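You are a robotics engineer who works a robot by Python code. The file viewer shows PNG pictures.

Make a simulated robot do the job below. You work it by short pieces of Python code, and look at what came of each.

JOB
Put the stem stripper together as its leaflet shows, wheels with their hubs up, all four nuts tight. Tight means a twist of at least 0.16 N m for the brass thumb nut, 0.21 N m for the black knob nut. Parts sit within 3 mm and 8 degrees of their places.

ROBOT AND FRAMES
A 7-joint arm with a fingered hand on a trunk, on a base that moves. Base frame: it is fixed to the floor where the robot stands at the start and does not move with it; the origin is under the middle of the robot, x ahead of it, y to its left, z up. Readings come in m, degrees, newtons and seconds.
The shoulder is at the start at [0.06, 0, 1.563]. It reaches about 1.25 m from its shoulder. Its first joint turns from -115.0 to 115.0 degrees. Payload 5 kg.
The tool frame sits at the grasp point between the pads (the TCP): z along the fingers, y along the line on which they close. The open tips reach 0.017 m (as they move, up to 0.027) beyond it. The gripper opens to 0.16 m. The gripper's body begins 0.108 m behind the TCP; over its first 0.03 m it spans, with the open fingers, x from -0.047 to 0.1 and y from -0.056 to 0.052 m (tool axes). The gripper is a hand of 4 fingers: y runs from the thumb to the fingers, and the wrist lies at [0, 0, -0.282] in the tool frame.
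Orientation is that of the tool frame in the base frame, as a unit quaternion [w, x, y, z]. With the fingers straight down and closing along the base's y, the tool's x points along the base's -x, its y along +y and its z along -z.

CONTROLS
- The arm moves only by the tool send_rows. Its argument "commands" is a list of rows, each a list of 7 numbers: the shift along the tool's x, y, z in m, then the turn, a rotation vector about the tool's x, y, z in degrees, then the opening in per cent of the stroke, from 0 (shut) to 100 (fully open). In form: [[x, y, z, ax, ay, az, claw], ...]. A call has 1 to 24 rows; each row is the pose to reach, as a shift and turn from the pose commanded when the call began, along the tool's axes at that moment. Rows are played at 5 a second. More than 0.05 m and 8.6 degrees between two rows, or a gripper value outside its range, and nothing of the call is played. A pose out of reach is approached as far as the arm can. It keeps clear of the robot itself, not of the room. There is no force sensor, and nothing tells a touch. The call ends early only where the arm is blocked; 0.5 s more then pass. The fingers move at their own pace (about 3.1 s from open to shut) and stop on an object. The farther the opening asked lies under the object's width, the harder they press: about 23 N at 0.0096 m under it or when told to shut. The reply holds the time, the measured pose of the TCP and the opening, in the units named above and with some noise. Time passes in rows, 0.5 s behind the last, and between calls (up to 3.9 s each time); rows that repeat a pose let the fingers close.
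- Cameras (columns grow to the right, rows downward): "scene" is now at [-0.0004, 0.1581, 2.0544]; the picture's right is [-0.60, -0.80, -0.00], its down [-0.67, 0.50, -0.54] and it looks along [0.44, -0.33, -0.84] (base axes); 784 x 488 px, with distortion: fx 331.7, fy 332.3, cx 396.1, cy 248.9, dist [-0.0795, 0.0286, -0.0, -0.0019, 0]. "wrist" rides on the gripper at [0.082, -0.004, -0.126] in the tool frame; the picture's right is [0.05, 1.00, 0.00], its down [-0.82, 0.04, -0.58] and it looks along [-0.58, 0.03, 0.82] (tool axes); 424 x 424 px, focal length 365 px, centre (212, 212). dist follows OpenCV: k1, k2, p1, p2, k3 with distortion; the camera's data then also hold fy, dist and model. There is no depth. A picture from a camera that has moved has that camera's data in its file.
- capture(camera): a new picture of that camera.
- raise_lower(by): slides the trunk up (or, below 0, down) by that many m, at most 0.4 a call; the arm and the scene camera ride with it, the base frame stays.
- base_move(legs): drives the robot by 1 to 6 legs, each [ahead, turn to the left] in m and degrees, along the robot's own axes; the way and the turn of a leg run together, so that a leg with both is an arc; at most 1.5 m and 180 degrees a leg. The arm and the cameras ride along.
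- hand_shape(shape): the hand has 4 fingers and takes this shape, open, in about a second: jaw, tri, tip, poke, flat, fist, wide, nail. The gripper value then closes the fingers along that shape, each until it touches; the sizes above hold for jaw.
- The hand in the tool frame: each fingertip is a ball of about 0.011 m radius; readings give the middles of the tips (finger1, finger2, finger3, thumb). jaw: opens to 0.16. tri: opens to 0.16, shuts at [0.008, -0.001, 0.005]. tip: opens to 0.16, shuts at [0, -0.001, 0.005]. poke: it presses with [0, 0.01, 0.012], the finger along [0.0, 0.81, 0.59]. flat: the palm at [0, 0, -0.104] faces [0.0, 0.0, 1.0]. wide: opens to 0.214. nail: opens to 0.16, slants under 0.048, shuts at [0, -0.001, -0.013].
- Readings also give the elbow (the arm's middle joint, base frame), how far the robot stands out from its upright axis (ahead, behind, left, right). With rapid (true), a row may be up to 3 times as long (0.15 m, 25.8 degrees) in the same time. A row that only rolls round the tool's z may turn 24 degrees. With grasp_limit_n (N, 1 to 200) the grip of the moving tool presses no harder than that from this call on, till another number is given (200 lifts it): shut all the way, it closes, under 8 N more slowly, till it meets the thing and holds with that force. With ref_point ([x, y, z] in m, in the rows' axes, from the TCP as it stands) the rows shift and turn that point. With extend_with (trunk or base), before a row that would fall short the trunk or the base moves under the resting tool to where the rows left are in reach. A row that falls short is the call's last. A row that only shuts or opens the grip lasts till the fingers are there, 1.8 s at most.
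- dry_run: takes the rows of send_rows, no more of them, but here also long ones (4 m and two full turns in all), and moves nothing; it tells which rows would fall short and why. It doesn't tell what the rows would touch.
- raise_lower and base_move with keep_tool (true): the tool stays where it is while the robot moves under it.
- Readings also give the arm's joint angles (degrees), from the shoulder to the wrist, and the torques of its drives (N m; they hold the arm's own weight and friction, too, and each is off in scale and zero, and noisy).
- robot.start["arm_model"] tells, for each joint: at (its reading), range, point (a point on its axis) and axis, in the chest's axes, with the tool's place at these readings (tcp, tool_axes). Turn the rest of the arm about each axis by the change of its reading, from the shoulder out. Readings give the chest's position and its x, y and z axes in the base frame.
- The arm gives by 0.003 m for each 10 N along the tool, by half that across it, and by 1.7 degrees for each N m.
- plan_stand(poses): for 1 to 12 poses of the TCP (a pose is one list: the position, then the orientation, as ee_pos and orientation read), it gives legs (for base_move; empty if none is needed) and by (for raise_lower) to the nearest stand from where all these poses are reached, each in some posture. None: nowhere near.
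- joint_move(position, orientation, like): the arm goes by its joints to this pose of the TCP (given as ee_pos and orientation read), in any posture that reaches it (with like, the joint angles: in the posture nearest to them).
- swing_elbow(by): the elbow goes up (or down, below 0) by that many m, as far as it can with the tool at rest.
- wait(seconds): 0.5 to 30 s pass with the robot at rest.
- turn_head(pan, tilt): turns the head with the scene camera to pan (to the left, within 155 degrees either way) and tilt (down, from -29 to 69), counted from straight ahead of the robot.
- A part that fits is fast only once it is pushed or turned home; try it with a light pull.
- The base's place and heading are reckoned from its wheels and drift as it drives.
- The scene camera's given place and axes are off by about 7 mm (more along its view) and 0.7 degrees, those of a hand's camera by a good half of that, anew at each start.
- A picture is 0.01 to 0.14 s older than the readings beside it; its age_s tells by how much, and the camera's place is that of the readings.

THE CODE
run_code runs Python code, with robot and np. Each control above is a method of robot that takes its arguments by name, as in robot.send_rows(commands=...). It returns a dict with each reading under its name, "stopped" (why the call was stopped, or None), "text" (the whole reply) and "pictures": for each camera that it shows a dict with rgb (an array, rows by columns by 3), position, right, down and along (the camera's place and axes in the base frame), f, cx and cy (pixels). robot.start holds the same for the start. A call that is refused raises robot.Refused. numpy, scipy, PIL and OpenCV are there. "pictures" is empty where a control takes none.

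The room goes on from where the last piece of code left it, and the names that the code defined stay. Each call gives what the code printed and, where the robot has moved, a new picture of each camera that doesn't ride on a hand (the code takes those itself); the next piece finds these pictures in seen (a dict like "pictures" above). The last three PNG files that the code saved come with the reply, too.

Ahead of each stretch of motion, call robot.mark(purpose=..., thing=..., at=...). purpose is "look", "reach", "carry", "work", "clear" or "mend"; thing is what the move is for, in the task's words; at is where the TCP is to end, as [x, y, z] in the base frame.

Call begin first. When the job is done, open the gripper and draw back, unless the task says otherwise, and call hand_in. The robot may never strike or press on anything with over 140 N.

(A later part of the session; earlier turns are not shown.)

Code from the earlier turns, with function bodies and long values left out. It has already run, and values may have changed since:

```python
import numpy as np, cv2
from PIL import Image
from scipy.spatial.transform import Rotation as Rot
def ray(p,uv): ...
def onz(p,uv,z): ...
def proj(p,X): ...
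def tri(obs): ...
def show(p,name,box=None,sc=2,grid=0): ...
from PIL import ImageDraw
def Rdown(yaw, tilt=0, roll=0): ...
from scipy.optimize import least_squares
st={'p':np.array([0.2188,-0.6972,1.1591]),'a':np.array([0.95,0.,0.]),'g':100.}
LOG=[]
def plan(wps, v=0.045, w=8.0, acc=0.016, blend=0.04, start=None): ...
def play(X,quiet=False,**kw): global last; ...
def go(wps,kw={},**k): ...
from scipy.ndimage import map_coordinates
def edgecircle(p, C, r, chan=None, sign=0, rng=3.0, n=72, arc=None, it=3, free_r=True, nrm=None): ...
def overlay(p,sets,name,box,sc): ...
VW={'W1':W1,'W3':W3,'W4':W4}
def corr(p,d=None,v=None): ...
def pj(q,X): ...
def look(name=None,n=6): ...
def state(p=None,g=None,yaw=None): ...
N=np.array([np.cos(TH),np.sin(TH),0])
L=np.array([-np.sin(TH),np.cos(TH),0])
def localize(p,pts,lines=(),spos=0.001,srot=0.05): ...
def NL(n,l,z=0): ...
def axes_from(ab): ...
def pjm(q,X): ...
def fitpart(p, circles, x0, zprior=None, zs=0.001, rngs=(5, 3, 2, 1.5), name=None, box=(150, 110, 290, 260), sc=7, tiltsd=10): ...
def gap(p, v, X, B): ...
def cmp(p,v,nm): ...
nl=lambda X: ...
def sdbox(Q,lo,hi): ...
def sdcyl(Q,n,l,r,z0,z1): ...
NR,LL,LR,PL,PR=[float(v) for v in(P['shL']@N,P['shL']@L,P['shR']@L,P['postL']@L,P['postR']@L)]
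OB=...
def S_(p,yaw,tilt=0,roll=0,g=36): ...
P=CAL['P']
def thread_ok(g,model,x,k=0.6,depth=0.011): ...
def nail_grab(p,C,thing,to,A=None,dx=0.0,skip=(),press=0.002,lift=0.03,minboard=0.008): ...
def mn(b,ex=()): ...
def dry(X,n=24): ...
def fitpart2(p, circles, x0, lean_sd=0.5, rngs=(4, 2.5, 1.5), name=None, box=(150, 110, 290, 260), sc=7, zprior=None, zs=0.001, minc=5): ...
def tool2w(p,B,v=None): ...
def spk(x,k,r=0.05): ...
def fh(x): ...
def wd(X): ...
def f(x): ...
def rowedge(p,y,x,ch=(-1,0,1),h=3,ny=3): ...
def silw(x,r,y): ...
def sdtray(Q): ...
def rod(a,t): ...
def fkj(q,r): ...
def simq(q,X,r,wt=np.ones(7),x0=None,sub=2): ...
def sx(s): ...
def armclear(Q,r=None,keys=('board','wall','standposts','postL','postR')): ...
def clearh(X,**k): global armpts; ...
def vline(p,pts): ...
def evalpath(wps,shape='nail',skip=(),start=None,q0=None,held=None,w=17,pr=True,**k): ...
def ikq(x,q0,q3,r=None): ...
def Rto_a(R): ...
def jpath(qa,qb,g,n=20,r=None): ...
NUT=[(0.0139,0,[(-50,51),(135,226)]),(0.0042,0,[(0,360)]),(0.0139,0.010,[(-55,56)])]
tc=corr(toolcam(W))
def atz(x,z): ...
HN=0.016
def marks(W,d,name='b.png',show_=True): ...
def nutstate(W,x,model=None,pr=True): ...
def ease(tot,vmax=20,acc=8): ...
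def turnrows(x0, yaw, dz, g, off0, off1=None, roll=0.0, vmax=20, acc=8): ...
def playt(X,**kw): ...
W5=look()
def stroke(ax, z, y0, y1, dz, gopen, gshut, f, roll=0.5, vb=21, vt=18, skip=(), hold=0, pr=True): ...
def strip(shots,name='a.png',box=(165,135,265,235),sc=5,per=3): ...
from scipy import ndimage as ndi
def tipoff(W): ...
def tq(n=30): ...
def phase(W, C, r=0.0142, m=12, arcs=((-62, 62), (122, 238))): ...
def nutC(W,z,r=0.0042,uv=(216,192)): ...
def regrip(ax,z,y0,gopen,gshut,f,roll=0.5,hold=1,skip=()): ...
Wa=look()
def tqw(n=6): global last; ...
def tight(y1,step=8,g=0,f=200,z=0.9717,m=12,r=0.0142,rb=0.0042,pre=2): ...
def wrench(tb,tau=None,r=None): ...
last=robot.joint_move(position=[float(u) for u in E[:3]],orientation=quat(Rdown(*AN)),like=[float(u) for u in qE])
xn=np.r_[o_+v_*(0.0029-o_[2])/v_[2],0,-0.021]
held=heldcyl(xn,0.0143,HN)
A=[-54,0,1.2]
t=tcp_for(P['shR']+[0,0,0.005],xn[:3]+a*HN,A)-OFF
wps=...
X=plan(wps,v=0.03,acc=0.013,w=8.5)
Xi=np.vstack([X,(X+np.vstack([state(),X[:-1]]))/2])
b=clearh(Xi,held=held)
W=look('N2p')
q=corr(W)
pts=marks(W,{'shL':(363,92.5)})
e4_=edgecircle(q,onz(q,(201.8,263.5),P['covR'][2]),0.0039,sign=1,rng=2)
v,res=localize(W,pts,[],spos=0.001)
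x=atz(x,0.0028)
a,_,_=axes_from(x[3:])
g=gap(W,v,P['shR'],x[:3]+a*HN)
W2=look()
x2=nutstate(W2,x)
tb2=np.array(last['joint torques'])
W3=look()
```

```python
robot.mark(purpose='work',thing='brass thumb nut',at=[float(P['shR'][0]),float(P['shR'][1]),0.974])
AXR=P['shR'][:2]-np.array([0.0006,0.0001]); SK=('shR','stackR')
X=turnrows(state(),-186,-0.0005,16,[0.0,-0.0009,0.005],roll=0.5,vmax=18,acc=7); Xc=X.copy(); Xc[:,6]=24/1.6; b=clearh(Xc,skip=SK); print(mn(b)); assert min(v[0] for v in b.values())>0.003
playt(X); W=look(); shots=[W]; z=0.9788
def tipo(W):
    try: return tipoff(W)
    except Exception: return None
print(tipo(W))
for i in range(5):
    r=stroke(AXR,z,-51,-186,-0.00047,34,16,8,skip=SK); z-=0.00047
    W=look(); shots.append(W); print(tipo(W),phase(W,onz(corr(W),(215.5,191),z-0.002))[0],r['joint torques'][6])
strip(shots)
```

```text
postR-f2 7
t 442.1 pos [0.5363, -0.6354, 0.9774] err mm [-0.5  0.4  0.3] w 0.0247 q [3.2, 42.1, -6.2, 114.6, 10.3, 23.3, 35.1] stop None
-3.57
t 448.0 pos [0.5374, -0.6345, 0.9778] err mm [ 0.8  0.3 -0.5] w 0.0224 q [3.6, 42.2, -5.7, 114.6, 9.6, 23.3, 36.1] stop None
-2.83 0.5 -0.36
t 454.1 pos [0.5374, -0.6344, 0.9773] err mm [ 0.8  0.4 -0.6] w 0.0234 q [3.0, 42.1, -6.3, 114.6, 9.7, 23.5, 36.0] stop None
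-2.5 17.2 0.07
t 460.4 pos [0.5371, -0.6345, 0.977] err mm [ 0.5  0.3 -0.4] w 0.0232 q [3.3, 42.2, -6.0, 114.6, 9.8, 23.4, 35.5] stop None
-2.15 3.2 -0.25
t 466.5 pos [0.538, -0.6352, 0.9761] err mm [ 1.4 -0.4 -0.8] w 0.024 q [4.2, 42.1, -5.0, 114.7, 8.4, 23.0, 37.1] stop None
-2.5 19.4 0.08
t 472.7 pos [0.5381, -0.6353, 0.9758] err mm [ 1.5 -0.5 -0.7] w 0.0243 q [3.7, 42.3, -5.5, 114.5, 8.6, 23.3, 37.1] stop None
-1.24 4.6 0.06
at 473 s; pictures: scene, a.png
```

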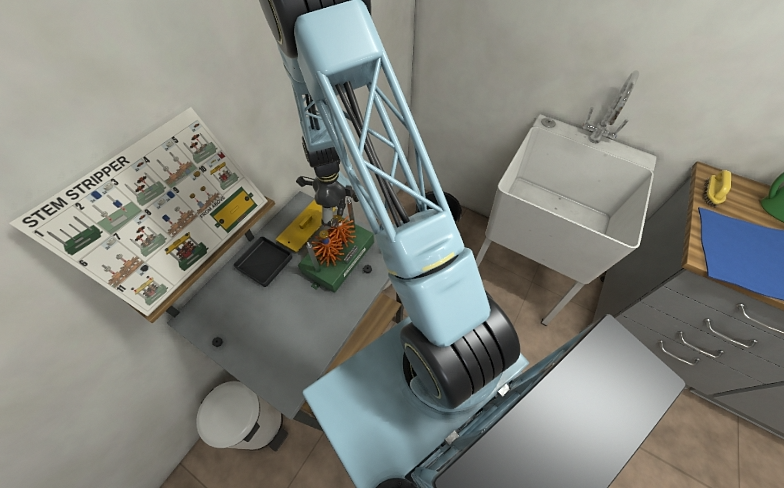

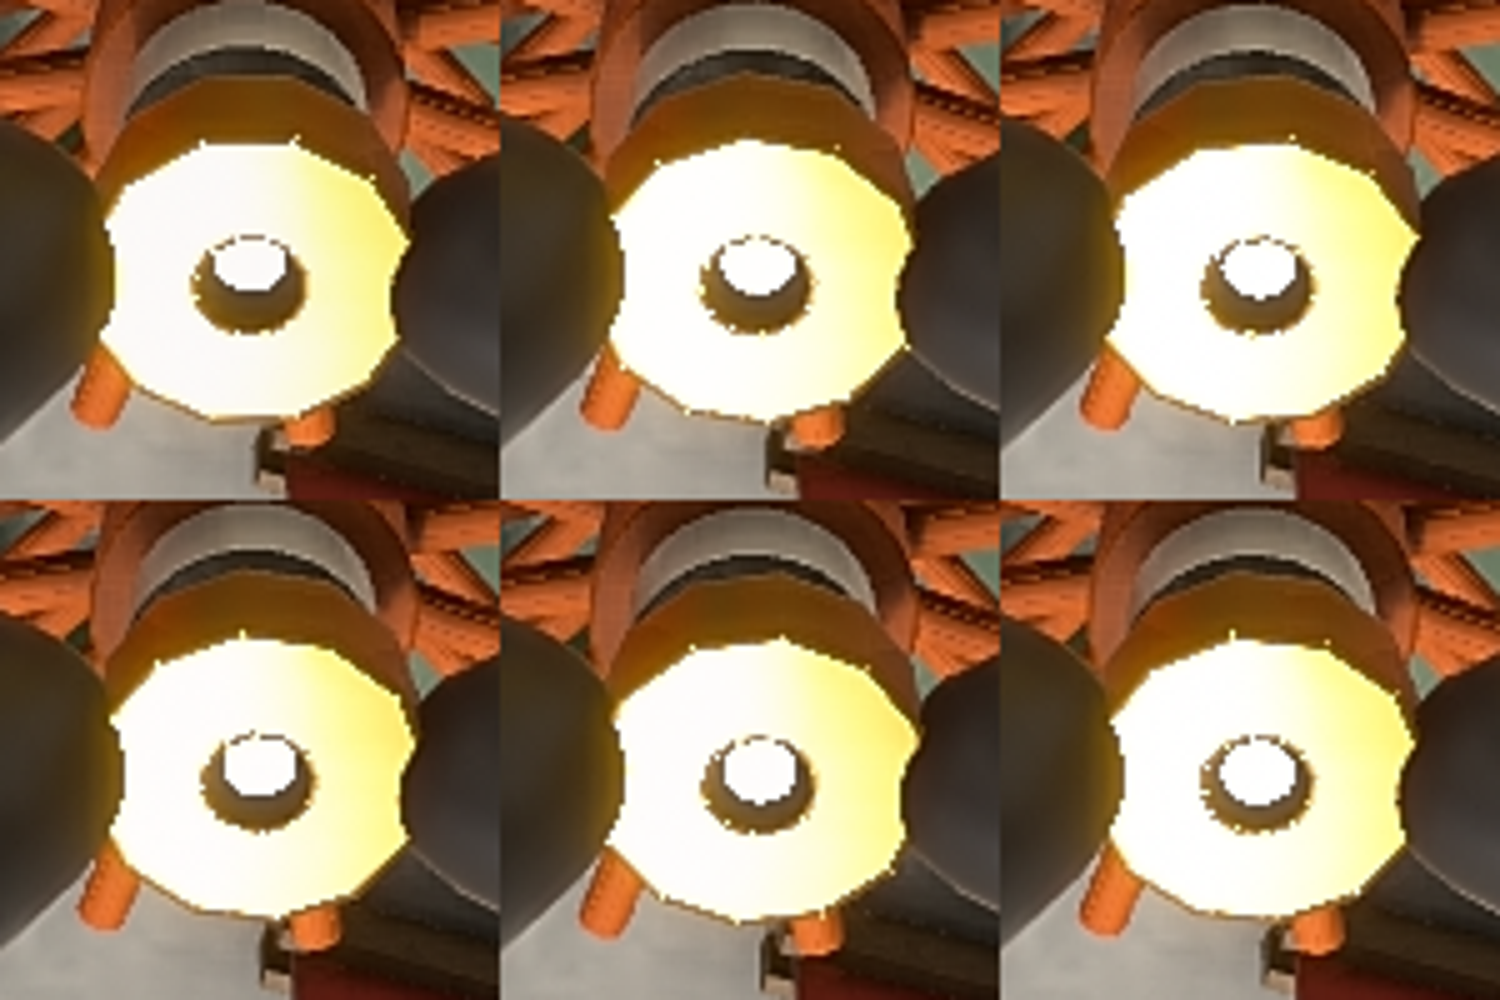

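```python
shots=[W]; ph=4.6
for i in range(4):
    r=stroke(AXR,z,-51,-186,-0.00047,34,16,8,skip=SK); z-=0.00047
    W=look(); shots.append(W); p2=phase(W,onz(corr(W),(215.5,191),z-0.002))[0]; dv=(p2-ph+134+15)%30-15; ph=p2; print(tipo(W),p2,'slip',round(dv,1),r['joint torques'][6])
    if abs(dv)>4: break
strip(shots)
```

```text
t 479.0 pos [0.5387, -0.6343, 0.9762] err mm [2.1 0.5 0.2] w 0.0235 q [3.8, 42.4, -5.5, 114.5, 9.2, 23.1, 36.5] stop None
-1.54 20.3 slip -0.3 -0.23
t 485.1 pos [0.5365, -0.6345, 0.9754] err mm [-0.1  0.3 -0.1] w 0.0236 q [4.5, 42.3, -4.6, 114.5, 7.7, 23.2, 37.7] stop None
-0.12 5.8 slip -0.5 -0.13
t 491.1 pos [0.5364, -0.6349, 0.9748] err mm [-0.2 -0.1 -0.2] w 0.0229 q [4.5, 42.5, -4.7, 114.5, 7.7, 23.0, 37.5] stop None
0.46 20.6 slip -1.2 -0.28
t 497.1 pos [0.5367, -0.635, 0.9728] err mm [ 0.1 -0.2 -1.8] w 0.0222 q [4.3, 42.6, -4.9, 114.4, 8.3, 23.0, 36.9] stop None
0.98 5.8 slip -0.8 -0.31
at 497 s; pictures: scene, a.png
```

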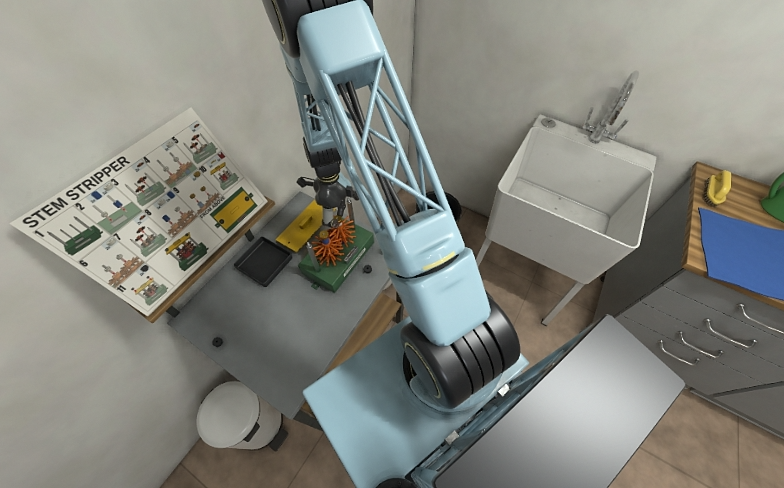

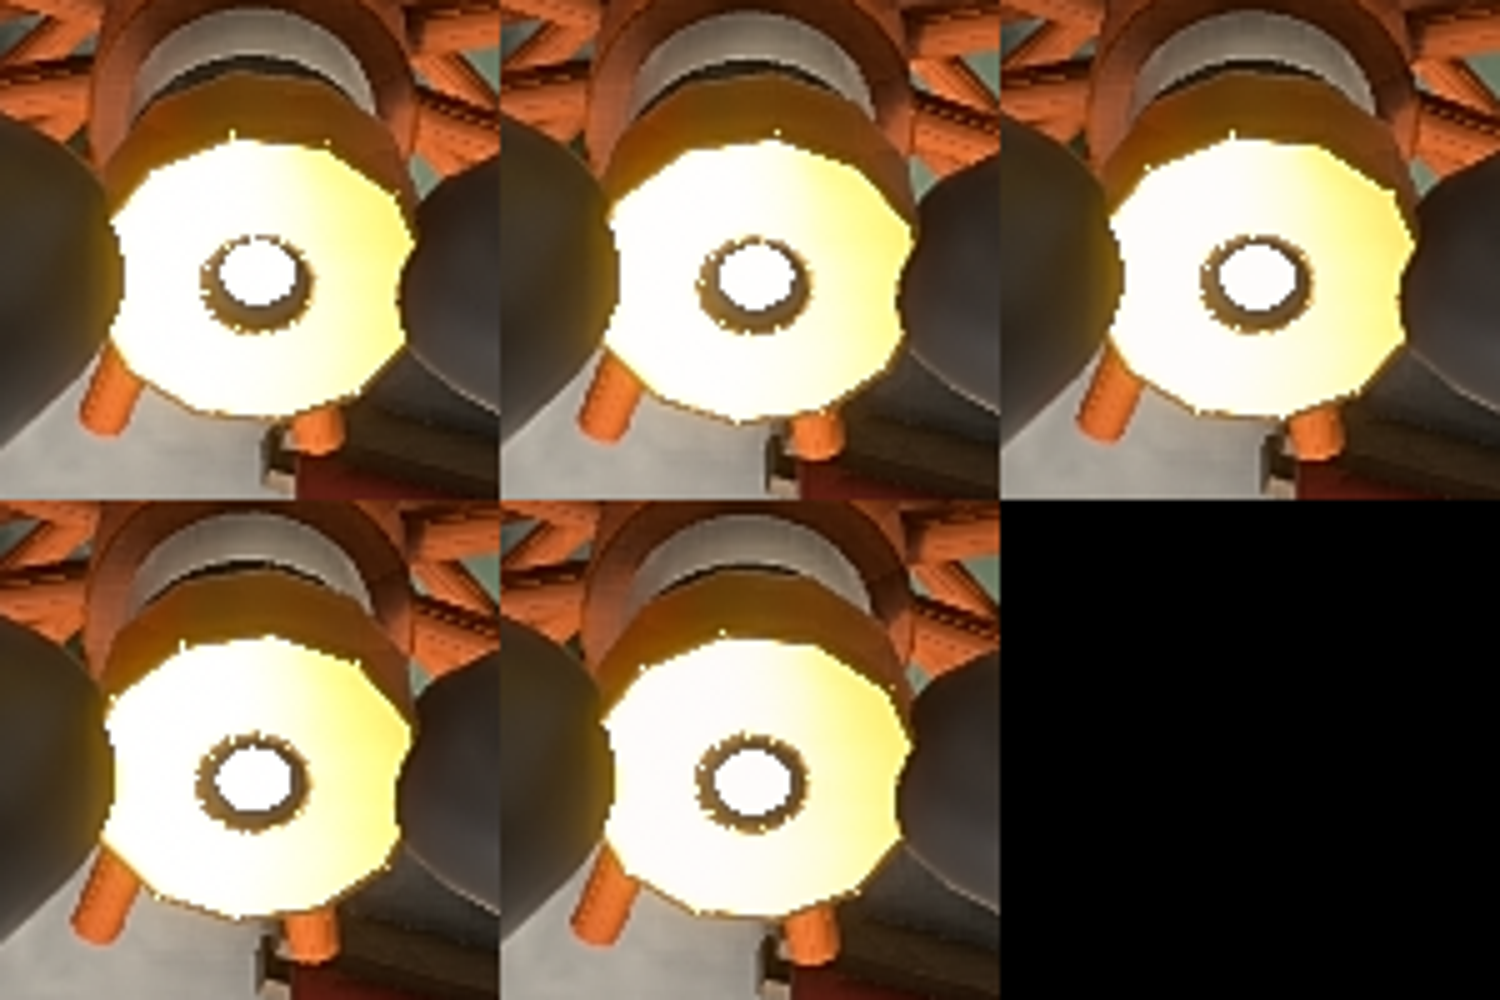

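```python
r=stroke(AXR,0.9733,-51,-186,-0.0004,34,0,200,skip=SK,hold=2,vt=14)
W=look(); shots.append(W); p2=phase(W,onz(corr(W),(215.5,191),0.9717))[0]; dv=(p2-ph+134.6+15)%30-15; ph=p2
def lag(r_=None): r_=r_ or last; return Rot.from_matrix(Rot.from_quat(np.roll(r_['orientation'],-1)).as_matrix()@st['R'].T).as_rotvec(degrees=True)[2].round(2)
tb3=np.mean([r_['joint torques'] for s_,r_ in LOG[-9:-1]],0)
print(tipo(W),p2,'slip',round(dv,1),r['joint torques'][6],'lag',lag(),wrench(tb3).round(1)); strip(shots[-3:])
```

```text
t 503.9 pos [0.5325, -0.6339, 0.9717] err mm [-4.1  0.9 -1.2] w 0.0209 q [4.4, 42.6, -5.1, 114.8, 8.7, 22.8, 36.3] stop None
1.5 21.6 slip 0.4 0.46 lag -0.19 [14.9  1.9  0.9]
at 504 s; pictures: scene, a.png
```

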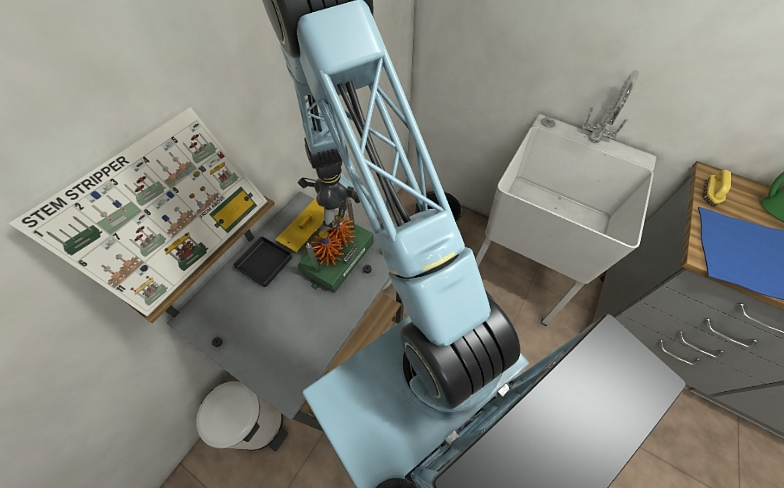

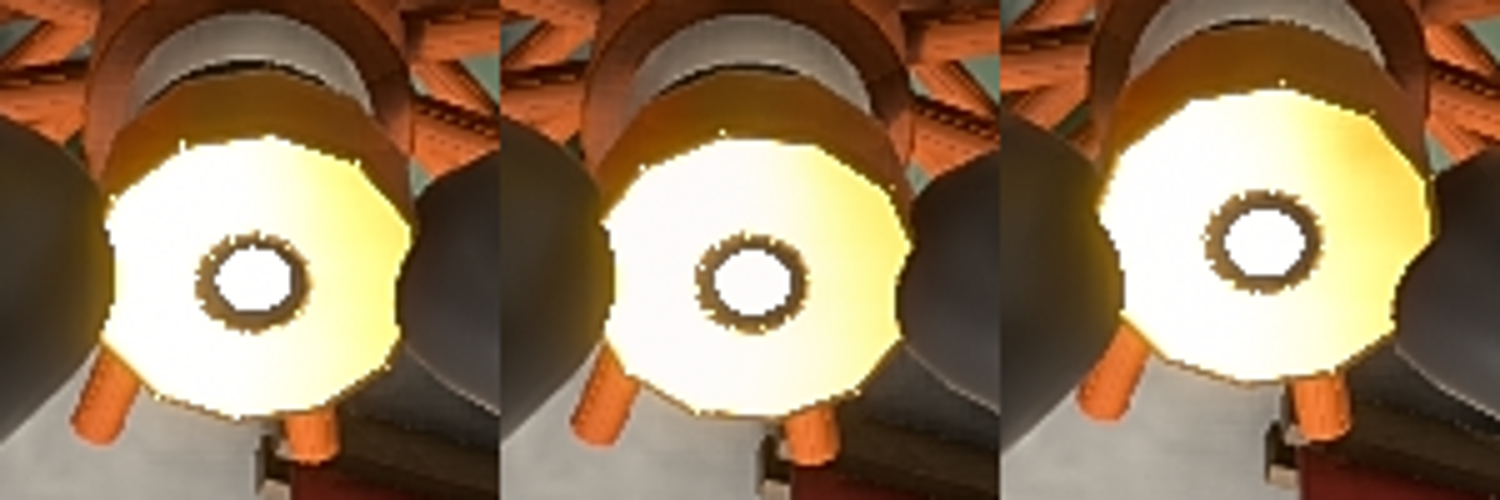

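```python
OB['nutR']=lambda Q:sdcyl(Q,NR,LR,0.0145,0.95,0.972); VW['N1t']=W5; VW['N1a']=Wa
def around(p,X,h=45,sc=5,name='t.png'):
    uv=proj(corr(p),[X])[0]; x,y=int(np.clip(uv[0],h,424-h)),int(np.clip(uv[1],h,424-h)); show(p,name,(x-h,y-h,x+h,y+h),sc,10); return Image.open(name).copy()
def sheet(keys,X,name,h=45,sc=5.5,per=3):
    ims=[around(VW[k],X,h,sc,name) for k in keys]; s=ims[0].width; I=Image.new('RGB',(s*per,s*((len(ims)+per-1)//per)))
    for i,J in enumerate(ims): ImageDraw.Draw(J).text((s-50,s-15),keys[i],fill=(0,255,0)); I.paste(J,(s*(i%per),s*(i//per)))
    I.save(name)
XV=NL(0.575,-0.462,0.83)
for k,p_ in VW.items():
    if p_['rgb'].shape[1]==424:
        q_=corr(p_); print(k,proj(q_,[XV])[0].round(),proj(q_,[NL(0.668,-0.356,0.858)])[0].round(),round(np.linalg.norm(XV-q_['position']),2),end=' | ')
sheet(['N1done','N1t','WBp','side2','W1','W3'],XV,'a.png',h=55,sc=4.6)
```

```text
W1 [248. 158.] [281. 243.] 0.51 | W3 [ 91. 176.] [213. 191.] 0.45 | W4 [314. 408.] [444. 340.] 0.36 | W5 [331. 494.] [510. 460.] 0.34 | W12 [135. 244.] [162. 148.] 0.43 | W16 [160. 498.] [197. 482.] 0.51 | W18 [ 36. 137.] [120.  20.] 0.39 | W21 [221. 479.] [286. 453.] 0.46 | Wc [ -607. -1355.] [  41. -322.] 0.32 | WE [234. 546.] [296. 546.] 0.67 | WF [976. 372.] [1176.  348.] 0.57 | WFp [-141. -179.] [ 120. -276.] 0.3 | side [-170.  -86.] [ 101. -150.] 0.27 | WB2 [5707. 1251.] [-13682.  -1566.] 0.5 | WBp [45. 91.] [112.  17.] 0.4 | side2 [ 34. 134.] [102.  76.] 0.37 | W2e [  74. 3466.] [ 1499. -2500.] 0.32 | W2h [ 472. 1093.] [ 207. 1202.] 0.38 | R8 [-57. 201.] [50. 48.] 0.31 | N1 [-223.   96.] [ 92. 313.] 0.22 | N1p [ -87. -150.] [135.  -3.] 0.34 | N1done [209. 227.] [170. 131.] 0.45 | N2 [184. 445.] [ 16. 427.] 0.37 | N2p [-15. -88.] [209. -30.] 0.32 | N1t [240. 286.] [206.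 192.] 0.4 | N1a [-13. 188.] [108. 120.] 0.37 |
at 504 s; pictures: a.png
```

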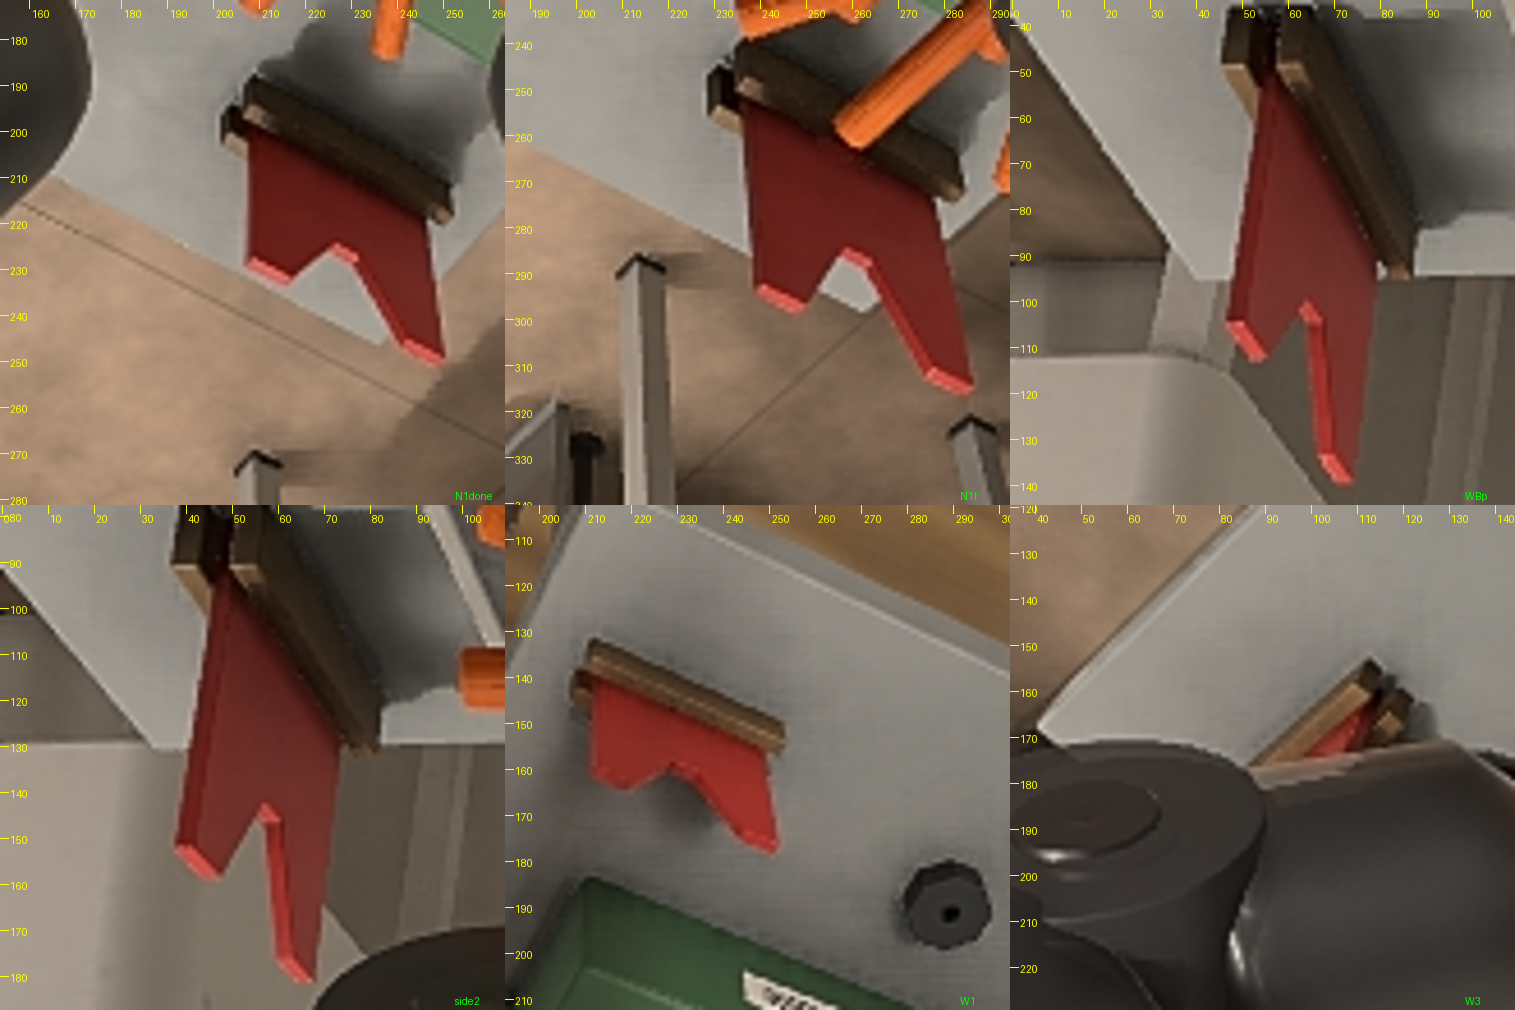

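```python
ob={'N1done':[(211.8,229.8),(228.1,226.3),(245.2,248.0)],'N1t':[(244.1,294.8),(260.6,286.4),(280.6,313.3)],'WBp':[(50.4,109.4),(64.3,103.3),(69.9,137.2)],'side2':[(42.5,155.7),(57.8,145.2),(63.6,178.5)],'W1':[(247.7,175.8),(230.3,159.5),(215.1,162.1)]}
VP=[]
for i in range(3):
    X_,e_=tri([(corr(VW[k]),v_[i]) for k,v_ in ob.items()]); VP.append(X_); print(nl(X_),np.round(np.array(e_)*1000,1))
d=VP[0]-VP[2]; print('heading of plate',np.degrees(np.arctan2(d[1],d[0])),np.linalg.norm(d))
XS=NL(0.668,-0.356,0.858); sheet(['N1','N1a','side2','R8','N1done','W1'],XS,'a.png',h=70,sc=3.6); sheet(['W3','W12','W18','N1p','WBp','N2'],XS,'b.png',h=60,sc=4.2)
```

```text
n 0.5875 l -0.4567 z 0.8546 [1.6 0.9 2.1 0.7 1.1]
n 0.5872 l -0.4820 z 0.8293 [1.5 1.1 1.7 1.2 1.3]
n 0.5872 l -0.5051 z 0.8545 [1.1 1.  1.9 0.2 1.8]
heading of plate 68.11906232382566 0.04832946842381625
at 504 s; pictures: a.png, b.png
```

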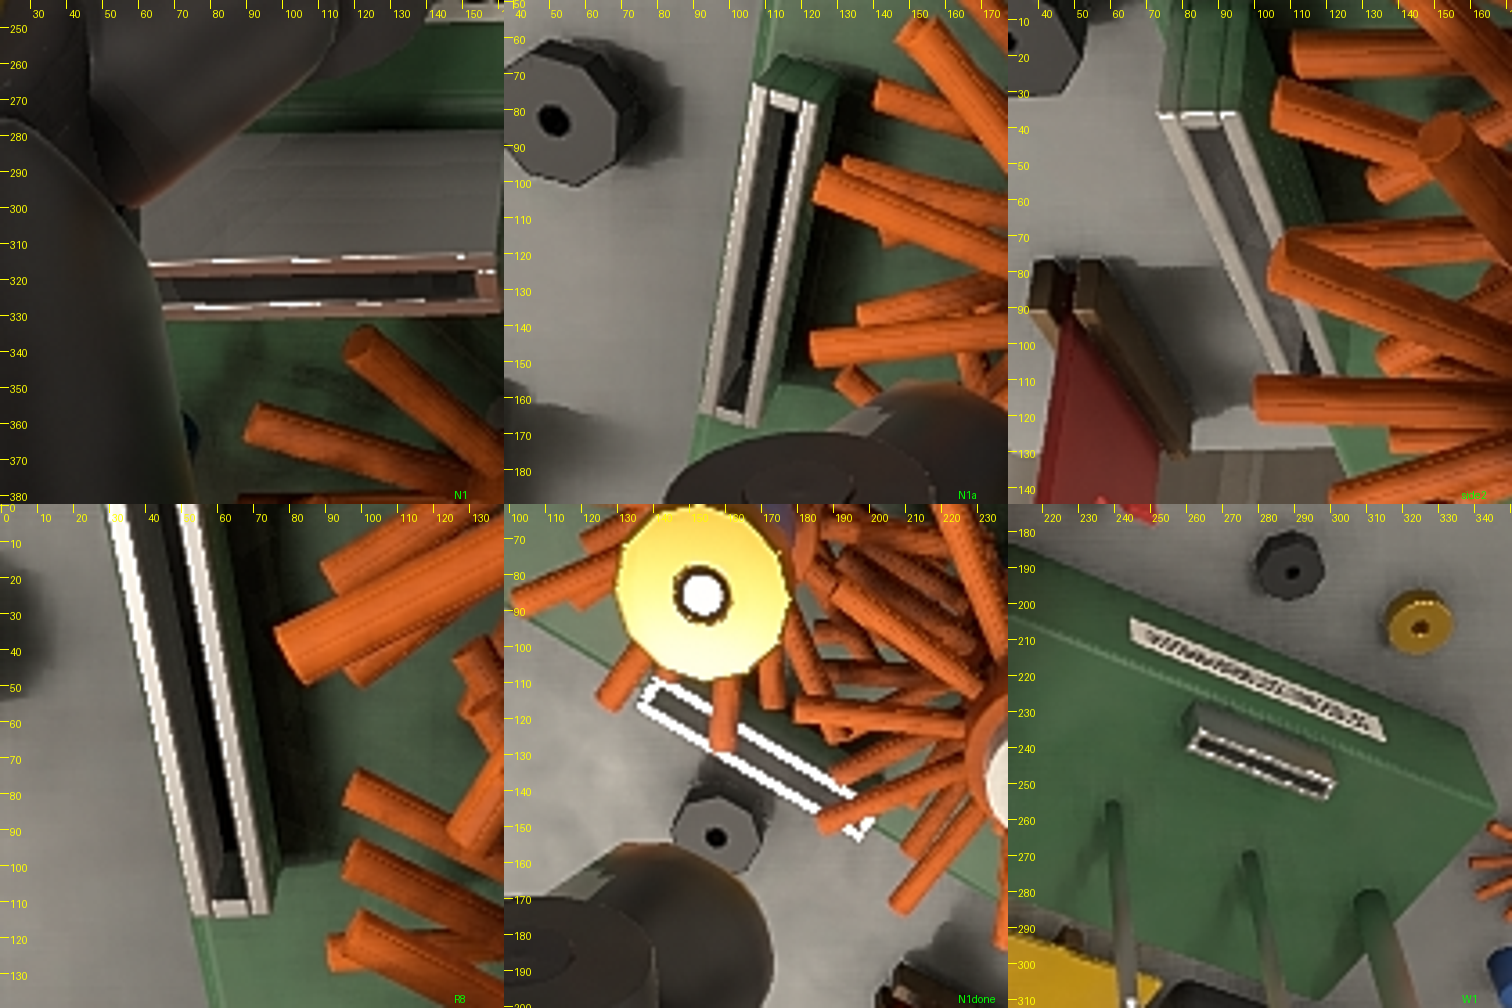

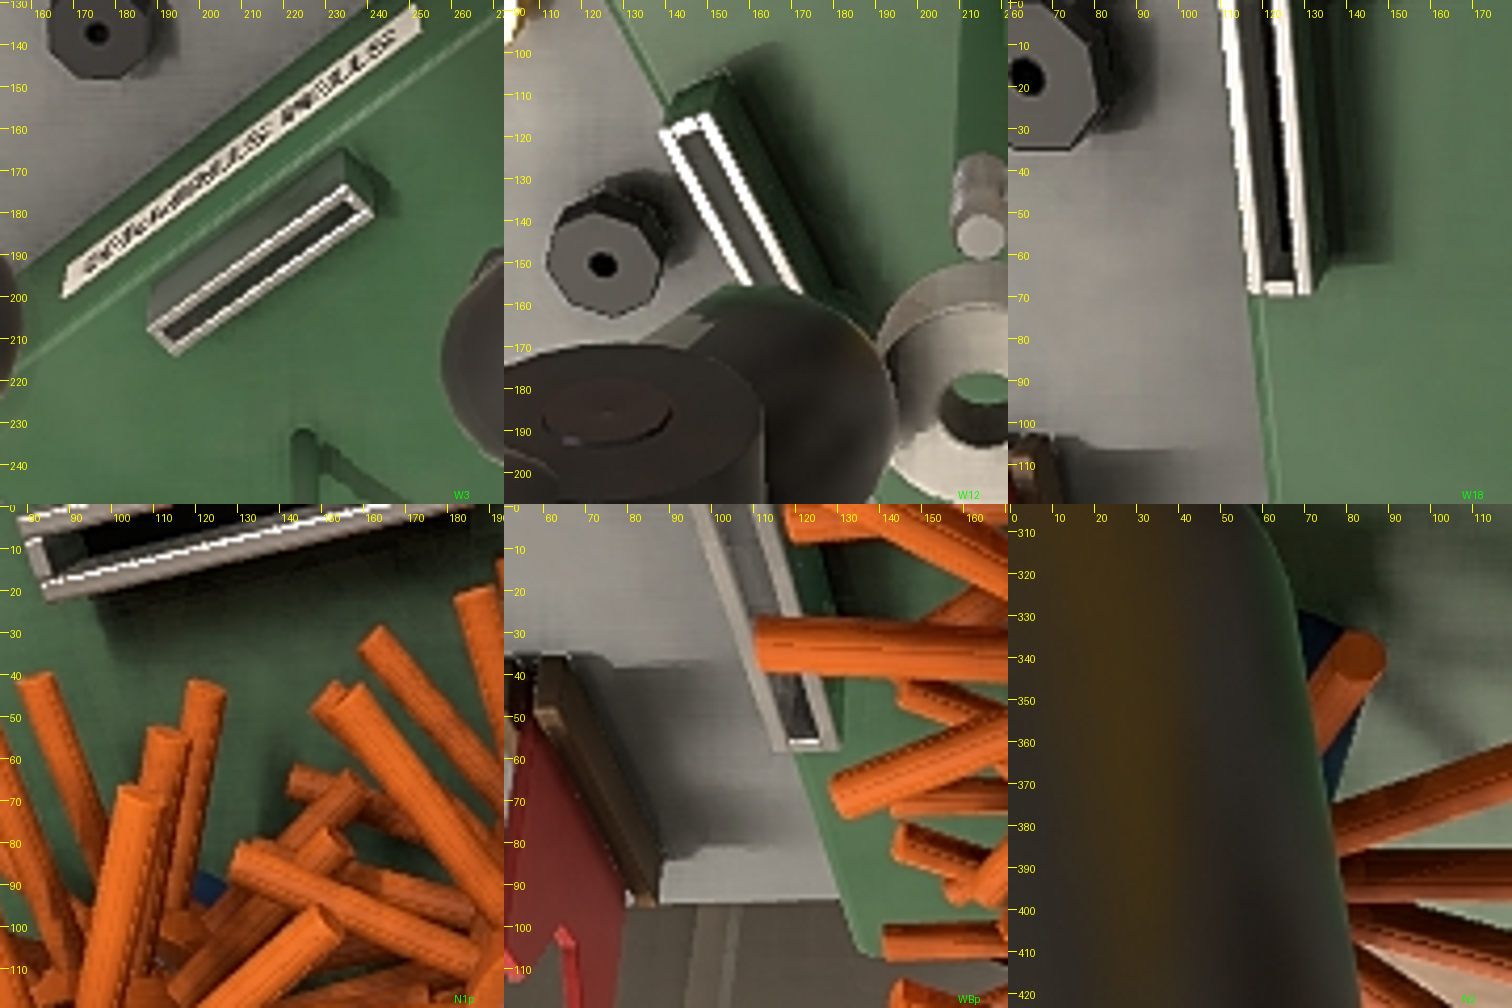

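```python
so_={'FL':{'N1a':(106.4,73.7),'side2':(73.4,37.4),'N1':(159.6,312.8),'W12':(138.6,118.7),'W3':(235.1,174.3)},
'BL':{'N1a':(124.4,77.3),'side2':(95.1,36.6),'N1':(159.6,330.3),'W12':(150.1,114.4),'W3':(241.8,181.5)},
'FR':{'N1a':(92.2,164.2),'R8':(53.7,113.7),'W18':(116.9,69.5),'N1p':(78.8,2.4),'WBp':(115.8,58.5),'W3':(187.5,208.6)},
'BR':{'N1a':(107.8,168.1),'R8':(74.5,113.4),'W18':(131.4,69.5),'N1p':(85.9,23.1),'WBp':(130.8,58.3),'W3':(193.9,215.3)}}
SL={}
for k,d in so_.items():
    X_,e_=tri([(corr(VW[n_]),uv) for n_,uv in d.items()]); SL[k]=X_; print(k,nl(X_),np.round(np.array(e_)*1000,1))
zS=np.mean([v_[2] for v_ in SL.values()]); print(nl(np.mean(list(SL.values()),0)))
qa=corr(VW['N1a']); print('inner ends',nl(onz(qa,(115.0,79.6),zS)),nl(onz(qa,(100.6,163.2),zS)),'outer ends',nl(onz(qa,(115.4,75.5),zS)),nl(onz(qa,(100.0,166.2),zS)))
qr=corr(VW['R8']); print('across',[nl(onz(qr,uv,zS))[:9] for uv in[(53.7,111),(58.2,111),(68.5,111),(74.3,111)]])
qn=corr(VW['N1']); print('holder foot',nl(onz(qn,(140,278.5),0.840)),nl(onz(qn,(140,313.4),zS)))
# plate outline
qw=corr(VW['N1t']); 
def onn(q,uv,n):
    o,v=ray(q,uv); return o+v*(n-o@N)/(v@N)
print('plate',[nl(onn(qw,uv,0.5893))[9:] for uv in[(239.3,292.0),(250.3,296.3),(257.8,283.5),(264.5,286.5),(277,310),(286.5,314.2),(236,252),(277.5,271.5)]])
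print('holder',nl(onn(qw,(235.5,250),0.597)),nl(onn(qw,(236,238),0.597)),nl(onn(qw,(284,272),0.597)))
q2=corr(VW['side2']); print('thick',nl(onz(q2,(37.6,152.6),0.8546)),nl(onz(q2,(41.6,152.0),0.8546)),[nl(onz(q2,uv,0.797))[:9] for uv in[(37,90.5),(42.5,90.5),(49.5,90.5),(55,90.5)]])
```

```text
FL n 0.6634 l -0.3234 z 0.8628 [1.1 1.1 0.7 0.3 1.3]
BL n 0.6745 l -0.3232 z 0.8632 [1.  1.4 1.8 0.3 1.4]
FR n 0.6635 l -0.3893 z 0.8635 [0.9 0.8 0.5 0.5 2.  1.4]
BR n 0.6746 l -0.3891 z 0.8640 [0.4 0.5 0.6 0.9 2.1 1.9]
n 0.6690 l -0.3562 z 0.8634
inner ends n 0.6684 l -0.3258 z 0.8634 n 0.6687 l -0.3876 z 0.8634 outer ends n 0.6682 l -0.3233 z 0.8634 n 0.6687 l -0.3901 z 0.8634
across ['n 0.6643 ', 'n 0.6666 ', 'n 0.6719 ', 'n 0.6749 ']
holder foot n 0.6645 l -0.3361 z 0.8400 n 0.6625 l -0.3326 z 0.8634
plate ['l -0.4484 z 0.8560', 'l -0.4623 z 0.8545', 'l -0.4750 z 0.8300', 'l -0.4843 z 0.8294', 'l -0.4969 z 0.8552', 'l -0.5100 z 0.8545', 'l -0.4482 z 0.7967', 'l -0.5097 z 0.7917']
holder n 0.5970 l -0.4413 z 0.8052 n 0.5970 l -0.4434 z 0.7831 n 0.5970 l -0.5118 z 0.7978
thick n 0.5853 l -0.4527 z 0.8546 n 0.5891 l -0.4518 z 0.8546 ['n 0.5809 ', 'n 0.5857 ', 'n 0.5918 ', 'n 0.5966 ']
at 504 s; pictures: none, as the robot has not moved
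```

```python
OB['slot']=lambda Q:sdbox(Q,[0.6634,-0.3893,0.84],[0.6746,-0.3232,0.8636]); OB['vplate']=lambda Q:sdbox(Q,[0.585,-0.511,0.78],[0.5895,-0.451,0.855]); OB['vhold']=lambda Q:sdbox(Q,[0.579,-0.515,0.78],[0.597,-0.445,0.799])
OB['stackL']=lambda Q:np.minimum(sdcyl(Q,NR,LL,0.05,0.84,0.918),sdcyl(Q,NR,LL,0.016,0.84,0.955)); OB['stackR']=lambda Q:np.minimum(sdcyl(Q,NR,LR,0.05,0.84,0.933),sdcyl(Q,NR,LR,0.016,0.84,0.955))
SLC=NL(0.669,-0.3562,0.8634); VC=NL(0.5873,-0.481,0.8546); BT=np.array([0,-0.0012,0.005])
for tilt in(-15,-22):
    AV=[-201.5,tilt,1]; RV=Rdown(*AV); TV=VC-[0,0,0.007]-RV@BT; TS=np.r_[SLC[:2],0.9066]-RV@BT
    for nm,T_ in(('pick',TV),('slot',TS)):
        b=clearh(np.array([S_(T_+[0,0,dz],*AV,w_) for dz in(0,0.012,0.024,0.036) for w_ in(56,72)]),skip=('vplate',)); print(tilt,nm,{k:(round(v[0]*1000),str(v[1]),v[2]) for k,v in b.items() if v[0]<0.02})
    hov=TV+[0,0,0.04]
    wV=[dict(p=np.r_[st['p'][:2],1.03],yaw=-184,g=40,b=0.015),dict(p=NL(0.64,-0.44,1.04),yaw=-192,tilt=tilt/2,g=72,b=0.05),dict(p=hov+[0,0,0.05],yaw=AV[0],tilt=AV[1],roll=AV[2],b=0.04),dict(p=hov,v=0.025)]
    X,Q,b,ac=evalpath(wV,skip=('stackR','shR','nutR'),w=24); print(Q[::2,4:].round().T)
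    X2=plan([dict(p=TV),dict(p=TV+[0,0,0.04]),dict(p=TS+[0,0,0.04]),dict(p=TS)],start=dict(p=X[-1,:3],a=X[-1,3:6],g=45)); Q2=simq(Q[-1],X2,last,x0=X[-1]); print(Q2[::3].round().T); dry(np.vstack([X,X2]))
```

```text
-15 pick {}
-15 slot {'stackL': (1, 'th', 0), 'stackR': (3, 'f2', 0)}
10 q [ 48.  51.  18. 127.  18.  -5.  12.] q4max 129.0 {'postR': (9, 'f2', 0), 'vplate': (24, 'th', 9), 'nutL': (25, 'th', 0)} arm {}
[[ 8.  9. 17. 20. 18.]
 [24. 25. 14.  3. -4.]
 [36. 32. 21. 15. 13.]]
[[ 48.  41.  31.]
 [ 53.  47.  46.]
 [ 18.  19.  20.]
 [126. 130. 132.]
 [ 18.  22.  29.]
 [ -6.  -7. -10.]
 [ 12.  16.  20.]]
every row is in reach
fingertips at the last pose, as now bent (base frame): [[0.48, -0.683, 0.919], [0.484, -0.597, 0.906], [0.429, -0.656, 0.9], [0.499, -0.556, 0.907]]
-22 pick {}
-22 slot {'stackL': (1, 'th', 0), 'stackR': (2, 'f2', 0)}
10 q [ 61.  55.  29. 129.  17. -10.   5.] q4max 131.0 {'postR': (9, 'f2', 0), 'vplate': (24, 'th', 9), 'nutL': (25, 'th', 0)} arm {}
[[ 8. 10. 20. 21. 18.]
 [24. 24. 11. -3. -9.]
 [36. 31. 15.  7.  5.]]
[[ 61.  56.  47.]
 [ 57.  52.  52.]
 [ 28.  31.  33.]
 [128. 133. 135.]
 [ 17.  22.  27.]
 [-11. -14. -20.]
 [  5.   8.  12.]]
every row is in reach
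fingertips at the last pose, as now bent (base frame): [[0.479, -0.682, 0.922], [0.484, -0.597, 0.906], [0.43, -0.656, 0.897], [0.499, -0.556, 0.907]]
at 504 s; pictures: scene
```

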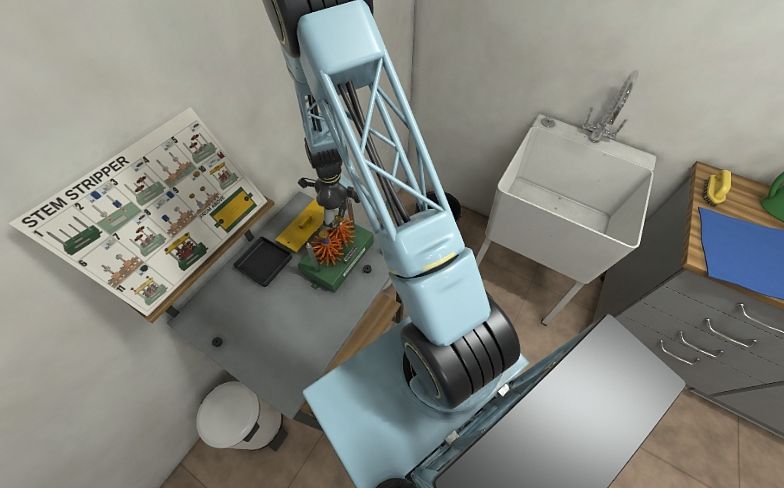

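```python
AV=[-201.5,-20,1]; RV=Rdown(*AV); TV=VC-[0,0,0.007]-RV@BT; hov=TV+[0,0,0.035]
robot.mark(purpose='clear',thing='brass thumb nut',at=[float(st['p'][0]),float(st['p'][1]),1.03])
X1=np.vstack([[state(g=34)],plan([dict(p=np.r_[st['p'][:2],1.0],yaw=-184,g=34)],start=dict(p=st['p'],a=st['a'],g=34/1.6))])
wV=[dict(p=np.r_[st['p'][:2],1.03],yaw=-184,g=36,b=0.015),dict(p=NL(0.64,-0.44,1.04),yaw=-192,tilt=-10,g=72,b=0.05),dict(p=hov+[0,0,0.05],yaw=AV[0],tilt=AV[1],roll=AV[2],b=0.04),dict(p=hov,v=0.025)]
play(np.array([state(g=34)]),grasp_limit_n=8); Wn=look('N2done'); print(phase(Wn,onz(corr(Wn),(215.5,191),0.9717)),tipo(Wn))
robot.mark(purpose='reach',thing='red V-plate',at=[float(u) for u in TV])
X,Q,b,ac=evalpath(wV,skip=('stackR','shR','nutR')); assert min(v[0] for v in b.values())>0.003
play(X); W=look('V1'); q=corr(W); print(last['fingertips'])
PC=[VC+L*dl+N*dn+[0,0,dz] for dl in(-0.03,0.03) for dn,dz in((0.002,0),(-0.002,0),(0.002,-0.055))]
overlay(W,[(proj(q,PC),(0,255,0))],'w.png',(0,0,424,424),2.4)
```

```text
t 505.5 pos [0.5358, -0.6353, 0.9708] err mm [-0.8 -0.5 -2.1] w 0.0339 q [4.2, 42.7, -5.0, 114.5, 8.7, 22.8, 36.4] stop None
(np.float64(21.6), np.float64(13.91), np.float64(-14.71)) 1.58
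10 q [ 57.  54.  26. 128.  17. -10.   7.] q4max 130.0 {'postR': (7, 'f2', 0), 'shL': (29, 'th', 0), 'vplate': (20, 'th', 9), 'nutL': (22, 'th', 0)} arm {}
t 508.5 pos [0.3678, -0.6634, 0.8877] err mm [ 0.  -0.   0.4] w 0.0708 q [59.8, 55.5, 29.0, 128.3, 31.2, -11.0, -7.8] stop None
[[0.0296, 0.1213, -0.0138], [-0.0001, 0.046, 0.0067], [-0.0299, 0.1237, -0.0152], [0.0002, -0.048, 0.0041]]
at 508 s; pictures: scene, w.png
```

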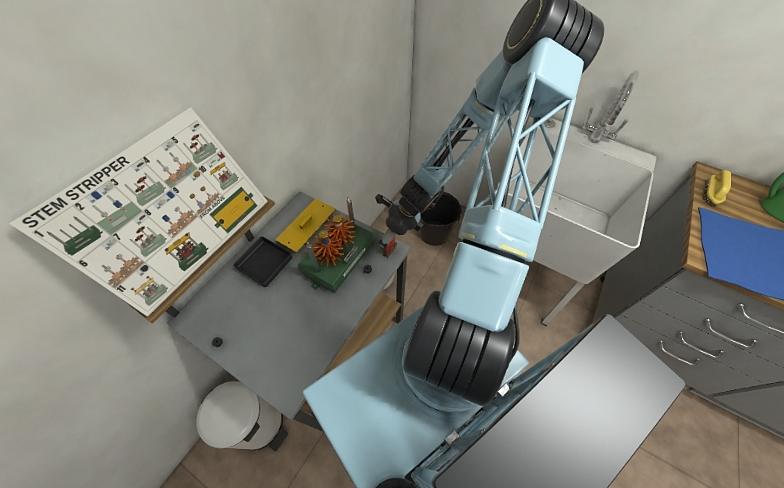

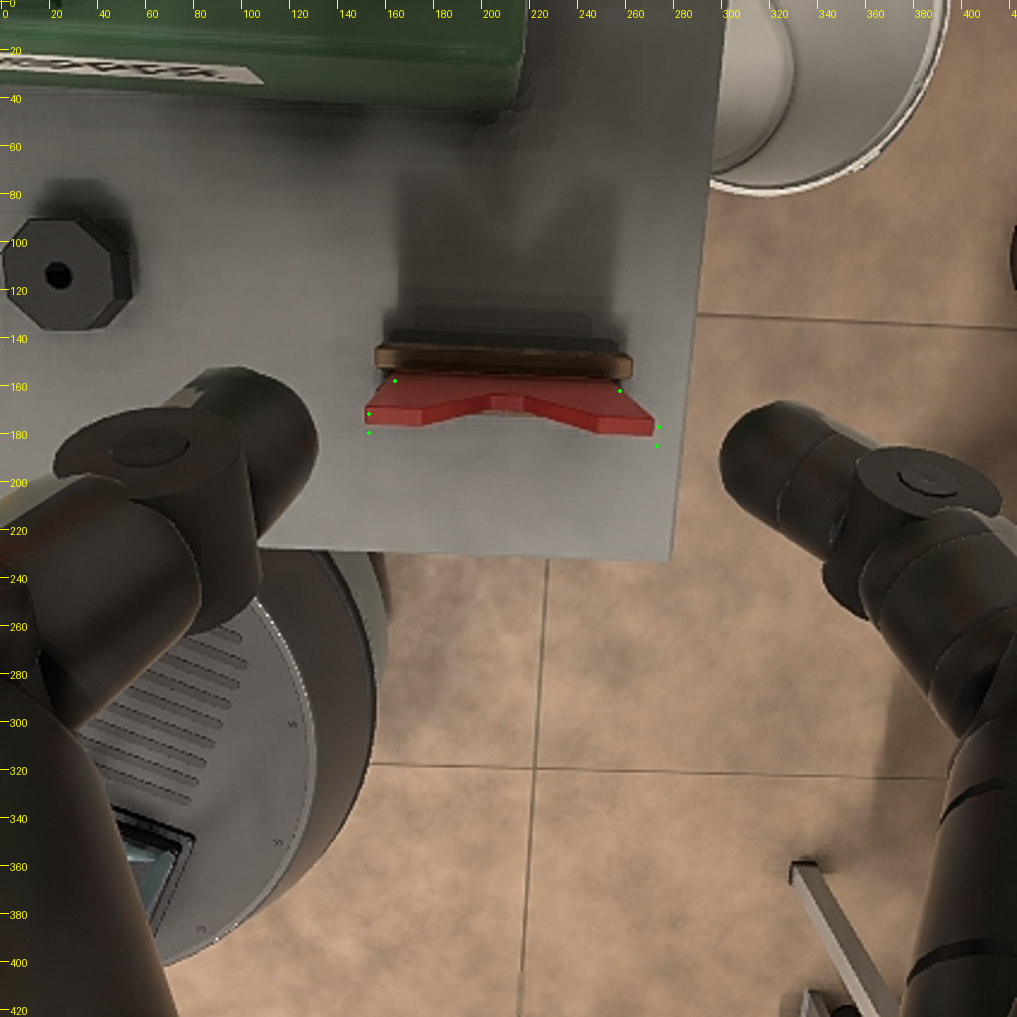

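```python
def fitsegs(p,q,segs,R0,t0,sd_t=(0.005,)*3,sd_r=(3,3,3),rngs=(5,3,1.5),name=None,box=None,sc=6,step=0.0012,minc=6,pr=True):
    # rigid fit of straight edges (object frame) seen by camera q; returns rotation, origin
    im=p['rgb'].astype(np.float32); co=[ndi.spline_filter(im[...,k]) for k in range(3)]
    val=lambda Q:np.stack([map_coordinates(c,[Q[...,1],Q[...,0]],prefilter=False,mode='nearest') for c in co],-1)
    A_=[];D_=[]
    for a,b in segs:
        a=np.array(a,float);b=np.array(b,float); n=max(2,int(np.linalg.norm(b-a)/step))
        for u in (np.arange(n)+0.5)/n: A_.append(a+(b-a)*u); D_.append((b-a)/np.linalg.norm(b-a))
    A_=np.array(A_);D_=np.array(D_); x=np.zeros(6)
    pose=lambda x:(R0@Rot.from_rotvec(x[3:]).as_matrix(),t0+R0@x[:3])
    def model(x,e=0): R,t=pose(x); return pjm(q,(A_+e*D_)@R.T+t)
    for rng in rngs:
        m=model(x); t=model(x,1e-4)-m; t/=np.linalg.norm(t,axis=1)[:,None]; nn=np.c_[t[:,1],-t[:,0]]
        s=np.arange(-rng,rng+.01,0.1); Q=m[:,None]+nn[:,None]*s[None,:,None]
        g=np.linalg.norm(val(Q+.6*nn[:,None])-val(Q-.6*nn[:,None]),axis=-1); k=g.argmax(1); ok=(k>0)&(k<len(s)-1)&(g.max(1)>minc)&(m.min(1)>2)&(m.max(1)<421); e=Q[np.arange(len(k)),k]
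        f=lambda x:(((model(x)-e)*nn).sum(1)/0.4)[ok]
        def F(x): r=f(x); return np.r_[np.sign(r)*np.sqrt(np.log1p(r*r))*0.6,x[:3]/sd_t,x[3:]/np.radians(sd_r)]
        x=least_squares(F,x,x_scale=[1e-3]*3+[.02]*3).x
    if pr: print('moved mm',(x[:3]*1000).round(2),'deg',np.degrees(x[3:]).round(2),'med px',(np.median(np.abs(f(x)))*.4).round(2),ok.sum(),'/',len(ok))
    if name: overlay(p,[(model(x),(0,255,0))],name,box,sc)
    return pose(x)
def plate_segs(h1=-0.05,bottom=None,w=0.03):
    S=[]
    for s in(-1,1):
        S+=[((s*0.018,0.002,0),(s*0.029,0.002,0)),((s*0.018,-0.002,0),(s*0.029,-0.002,0)),((s*w,-0.0014,0),(s*w,0.0014,0)),((s*w,0.002,-0.002),(s*w,0.002,h1)),((s*0.016,-0.002,-0.002),(s*0.0055,-0.002,-0.023))]
    S+=[((-0.003,-0.002,-0.025),(0.003,-0.002,-0.025)),((-0.003,0.002,-0.025),(0.003,0.002,-0.025))]
    if bottom: S+=[((-0.028,0.002,bottom),(0.028,0.002,bottom))]
    return S
RP0=np.c_[L,N,[0,0,-1.]]; RP0=np.c_[-L,N,[0,0,1.]]; print(np.linalg.det(RP0))
t0=onz(q,(211.7,174.7),0.8546); print(nl(t0))
Rp,tp=fitsegs(W,q,plate_segs(-0.045),RP0,t0,sd_t=(.003,.003,.002),sd_r=(3,1,2),rngs=(3,2,1.5),name='a.png',box=(140,130,285,195),sc=10); print(nl(tp))
```

```text
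1.0
n 0.5892 l -0.4798 z 0.8546
moved mm [ 0.55 -0.54 -1.79] deg [ 1.11  1.15 -0.26] med px 0.4 157 / 158
n 0.5887 l -0.4804 z 0.8528
at 508 s; pictures: a.png
```

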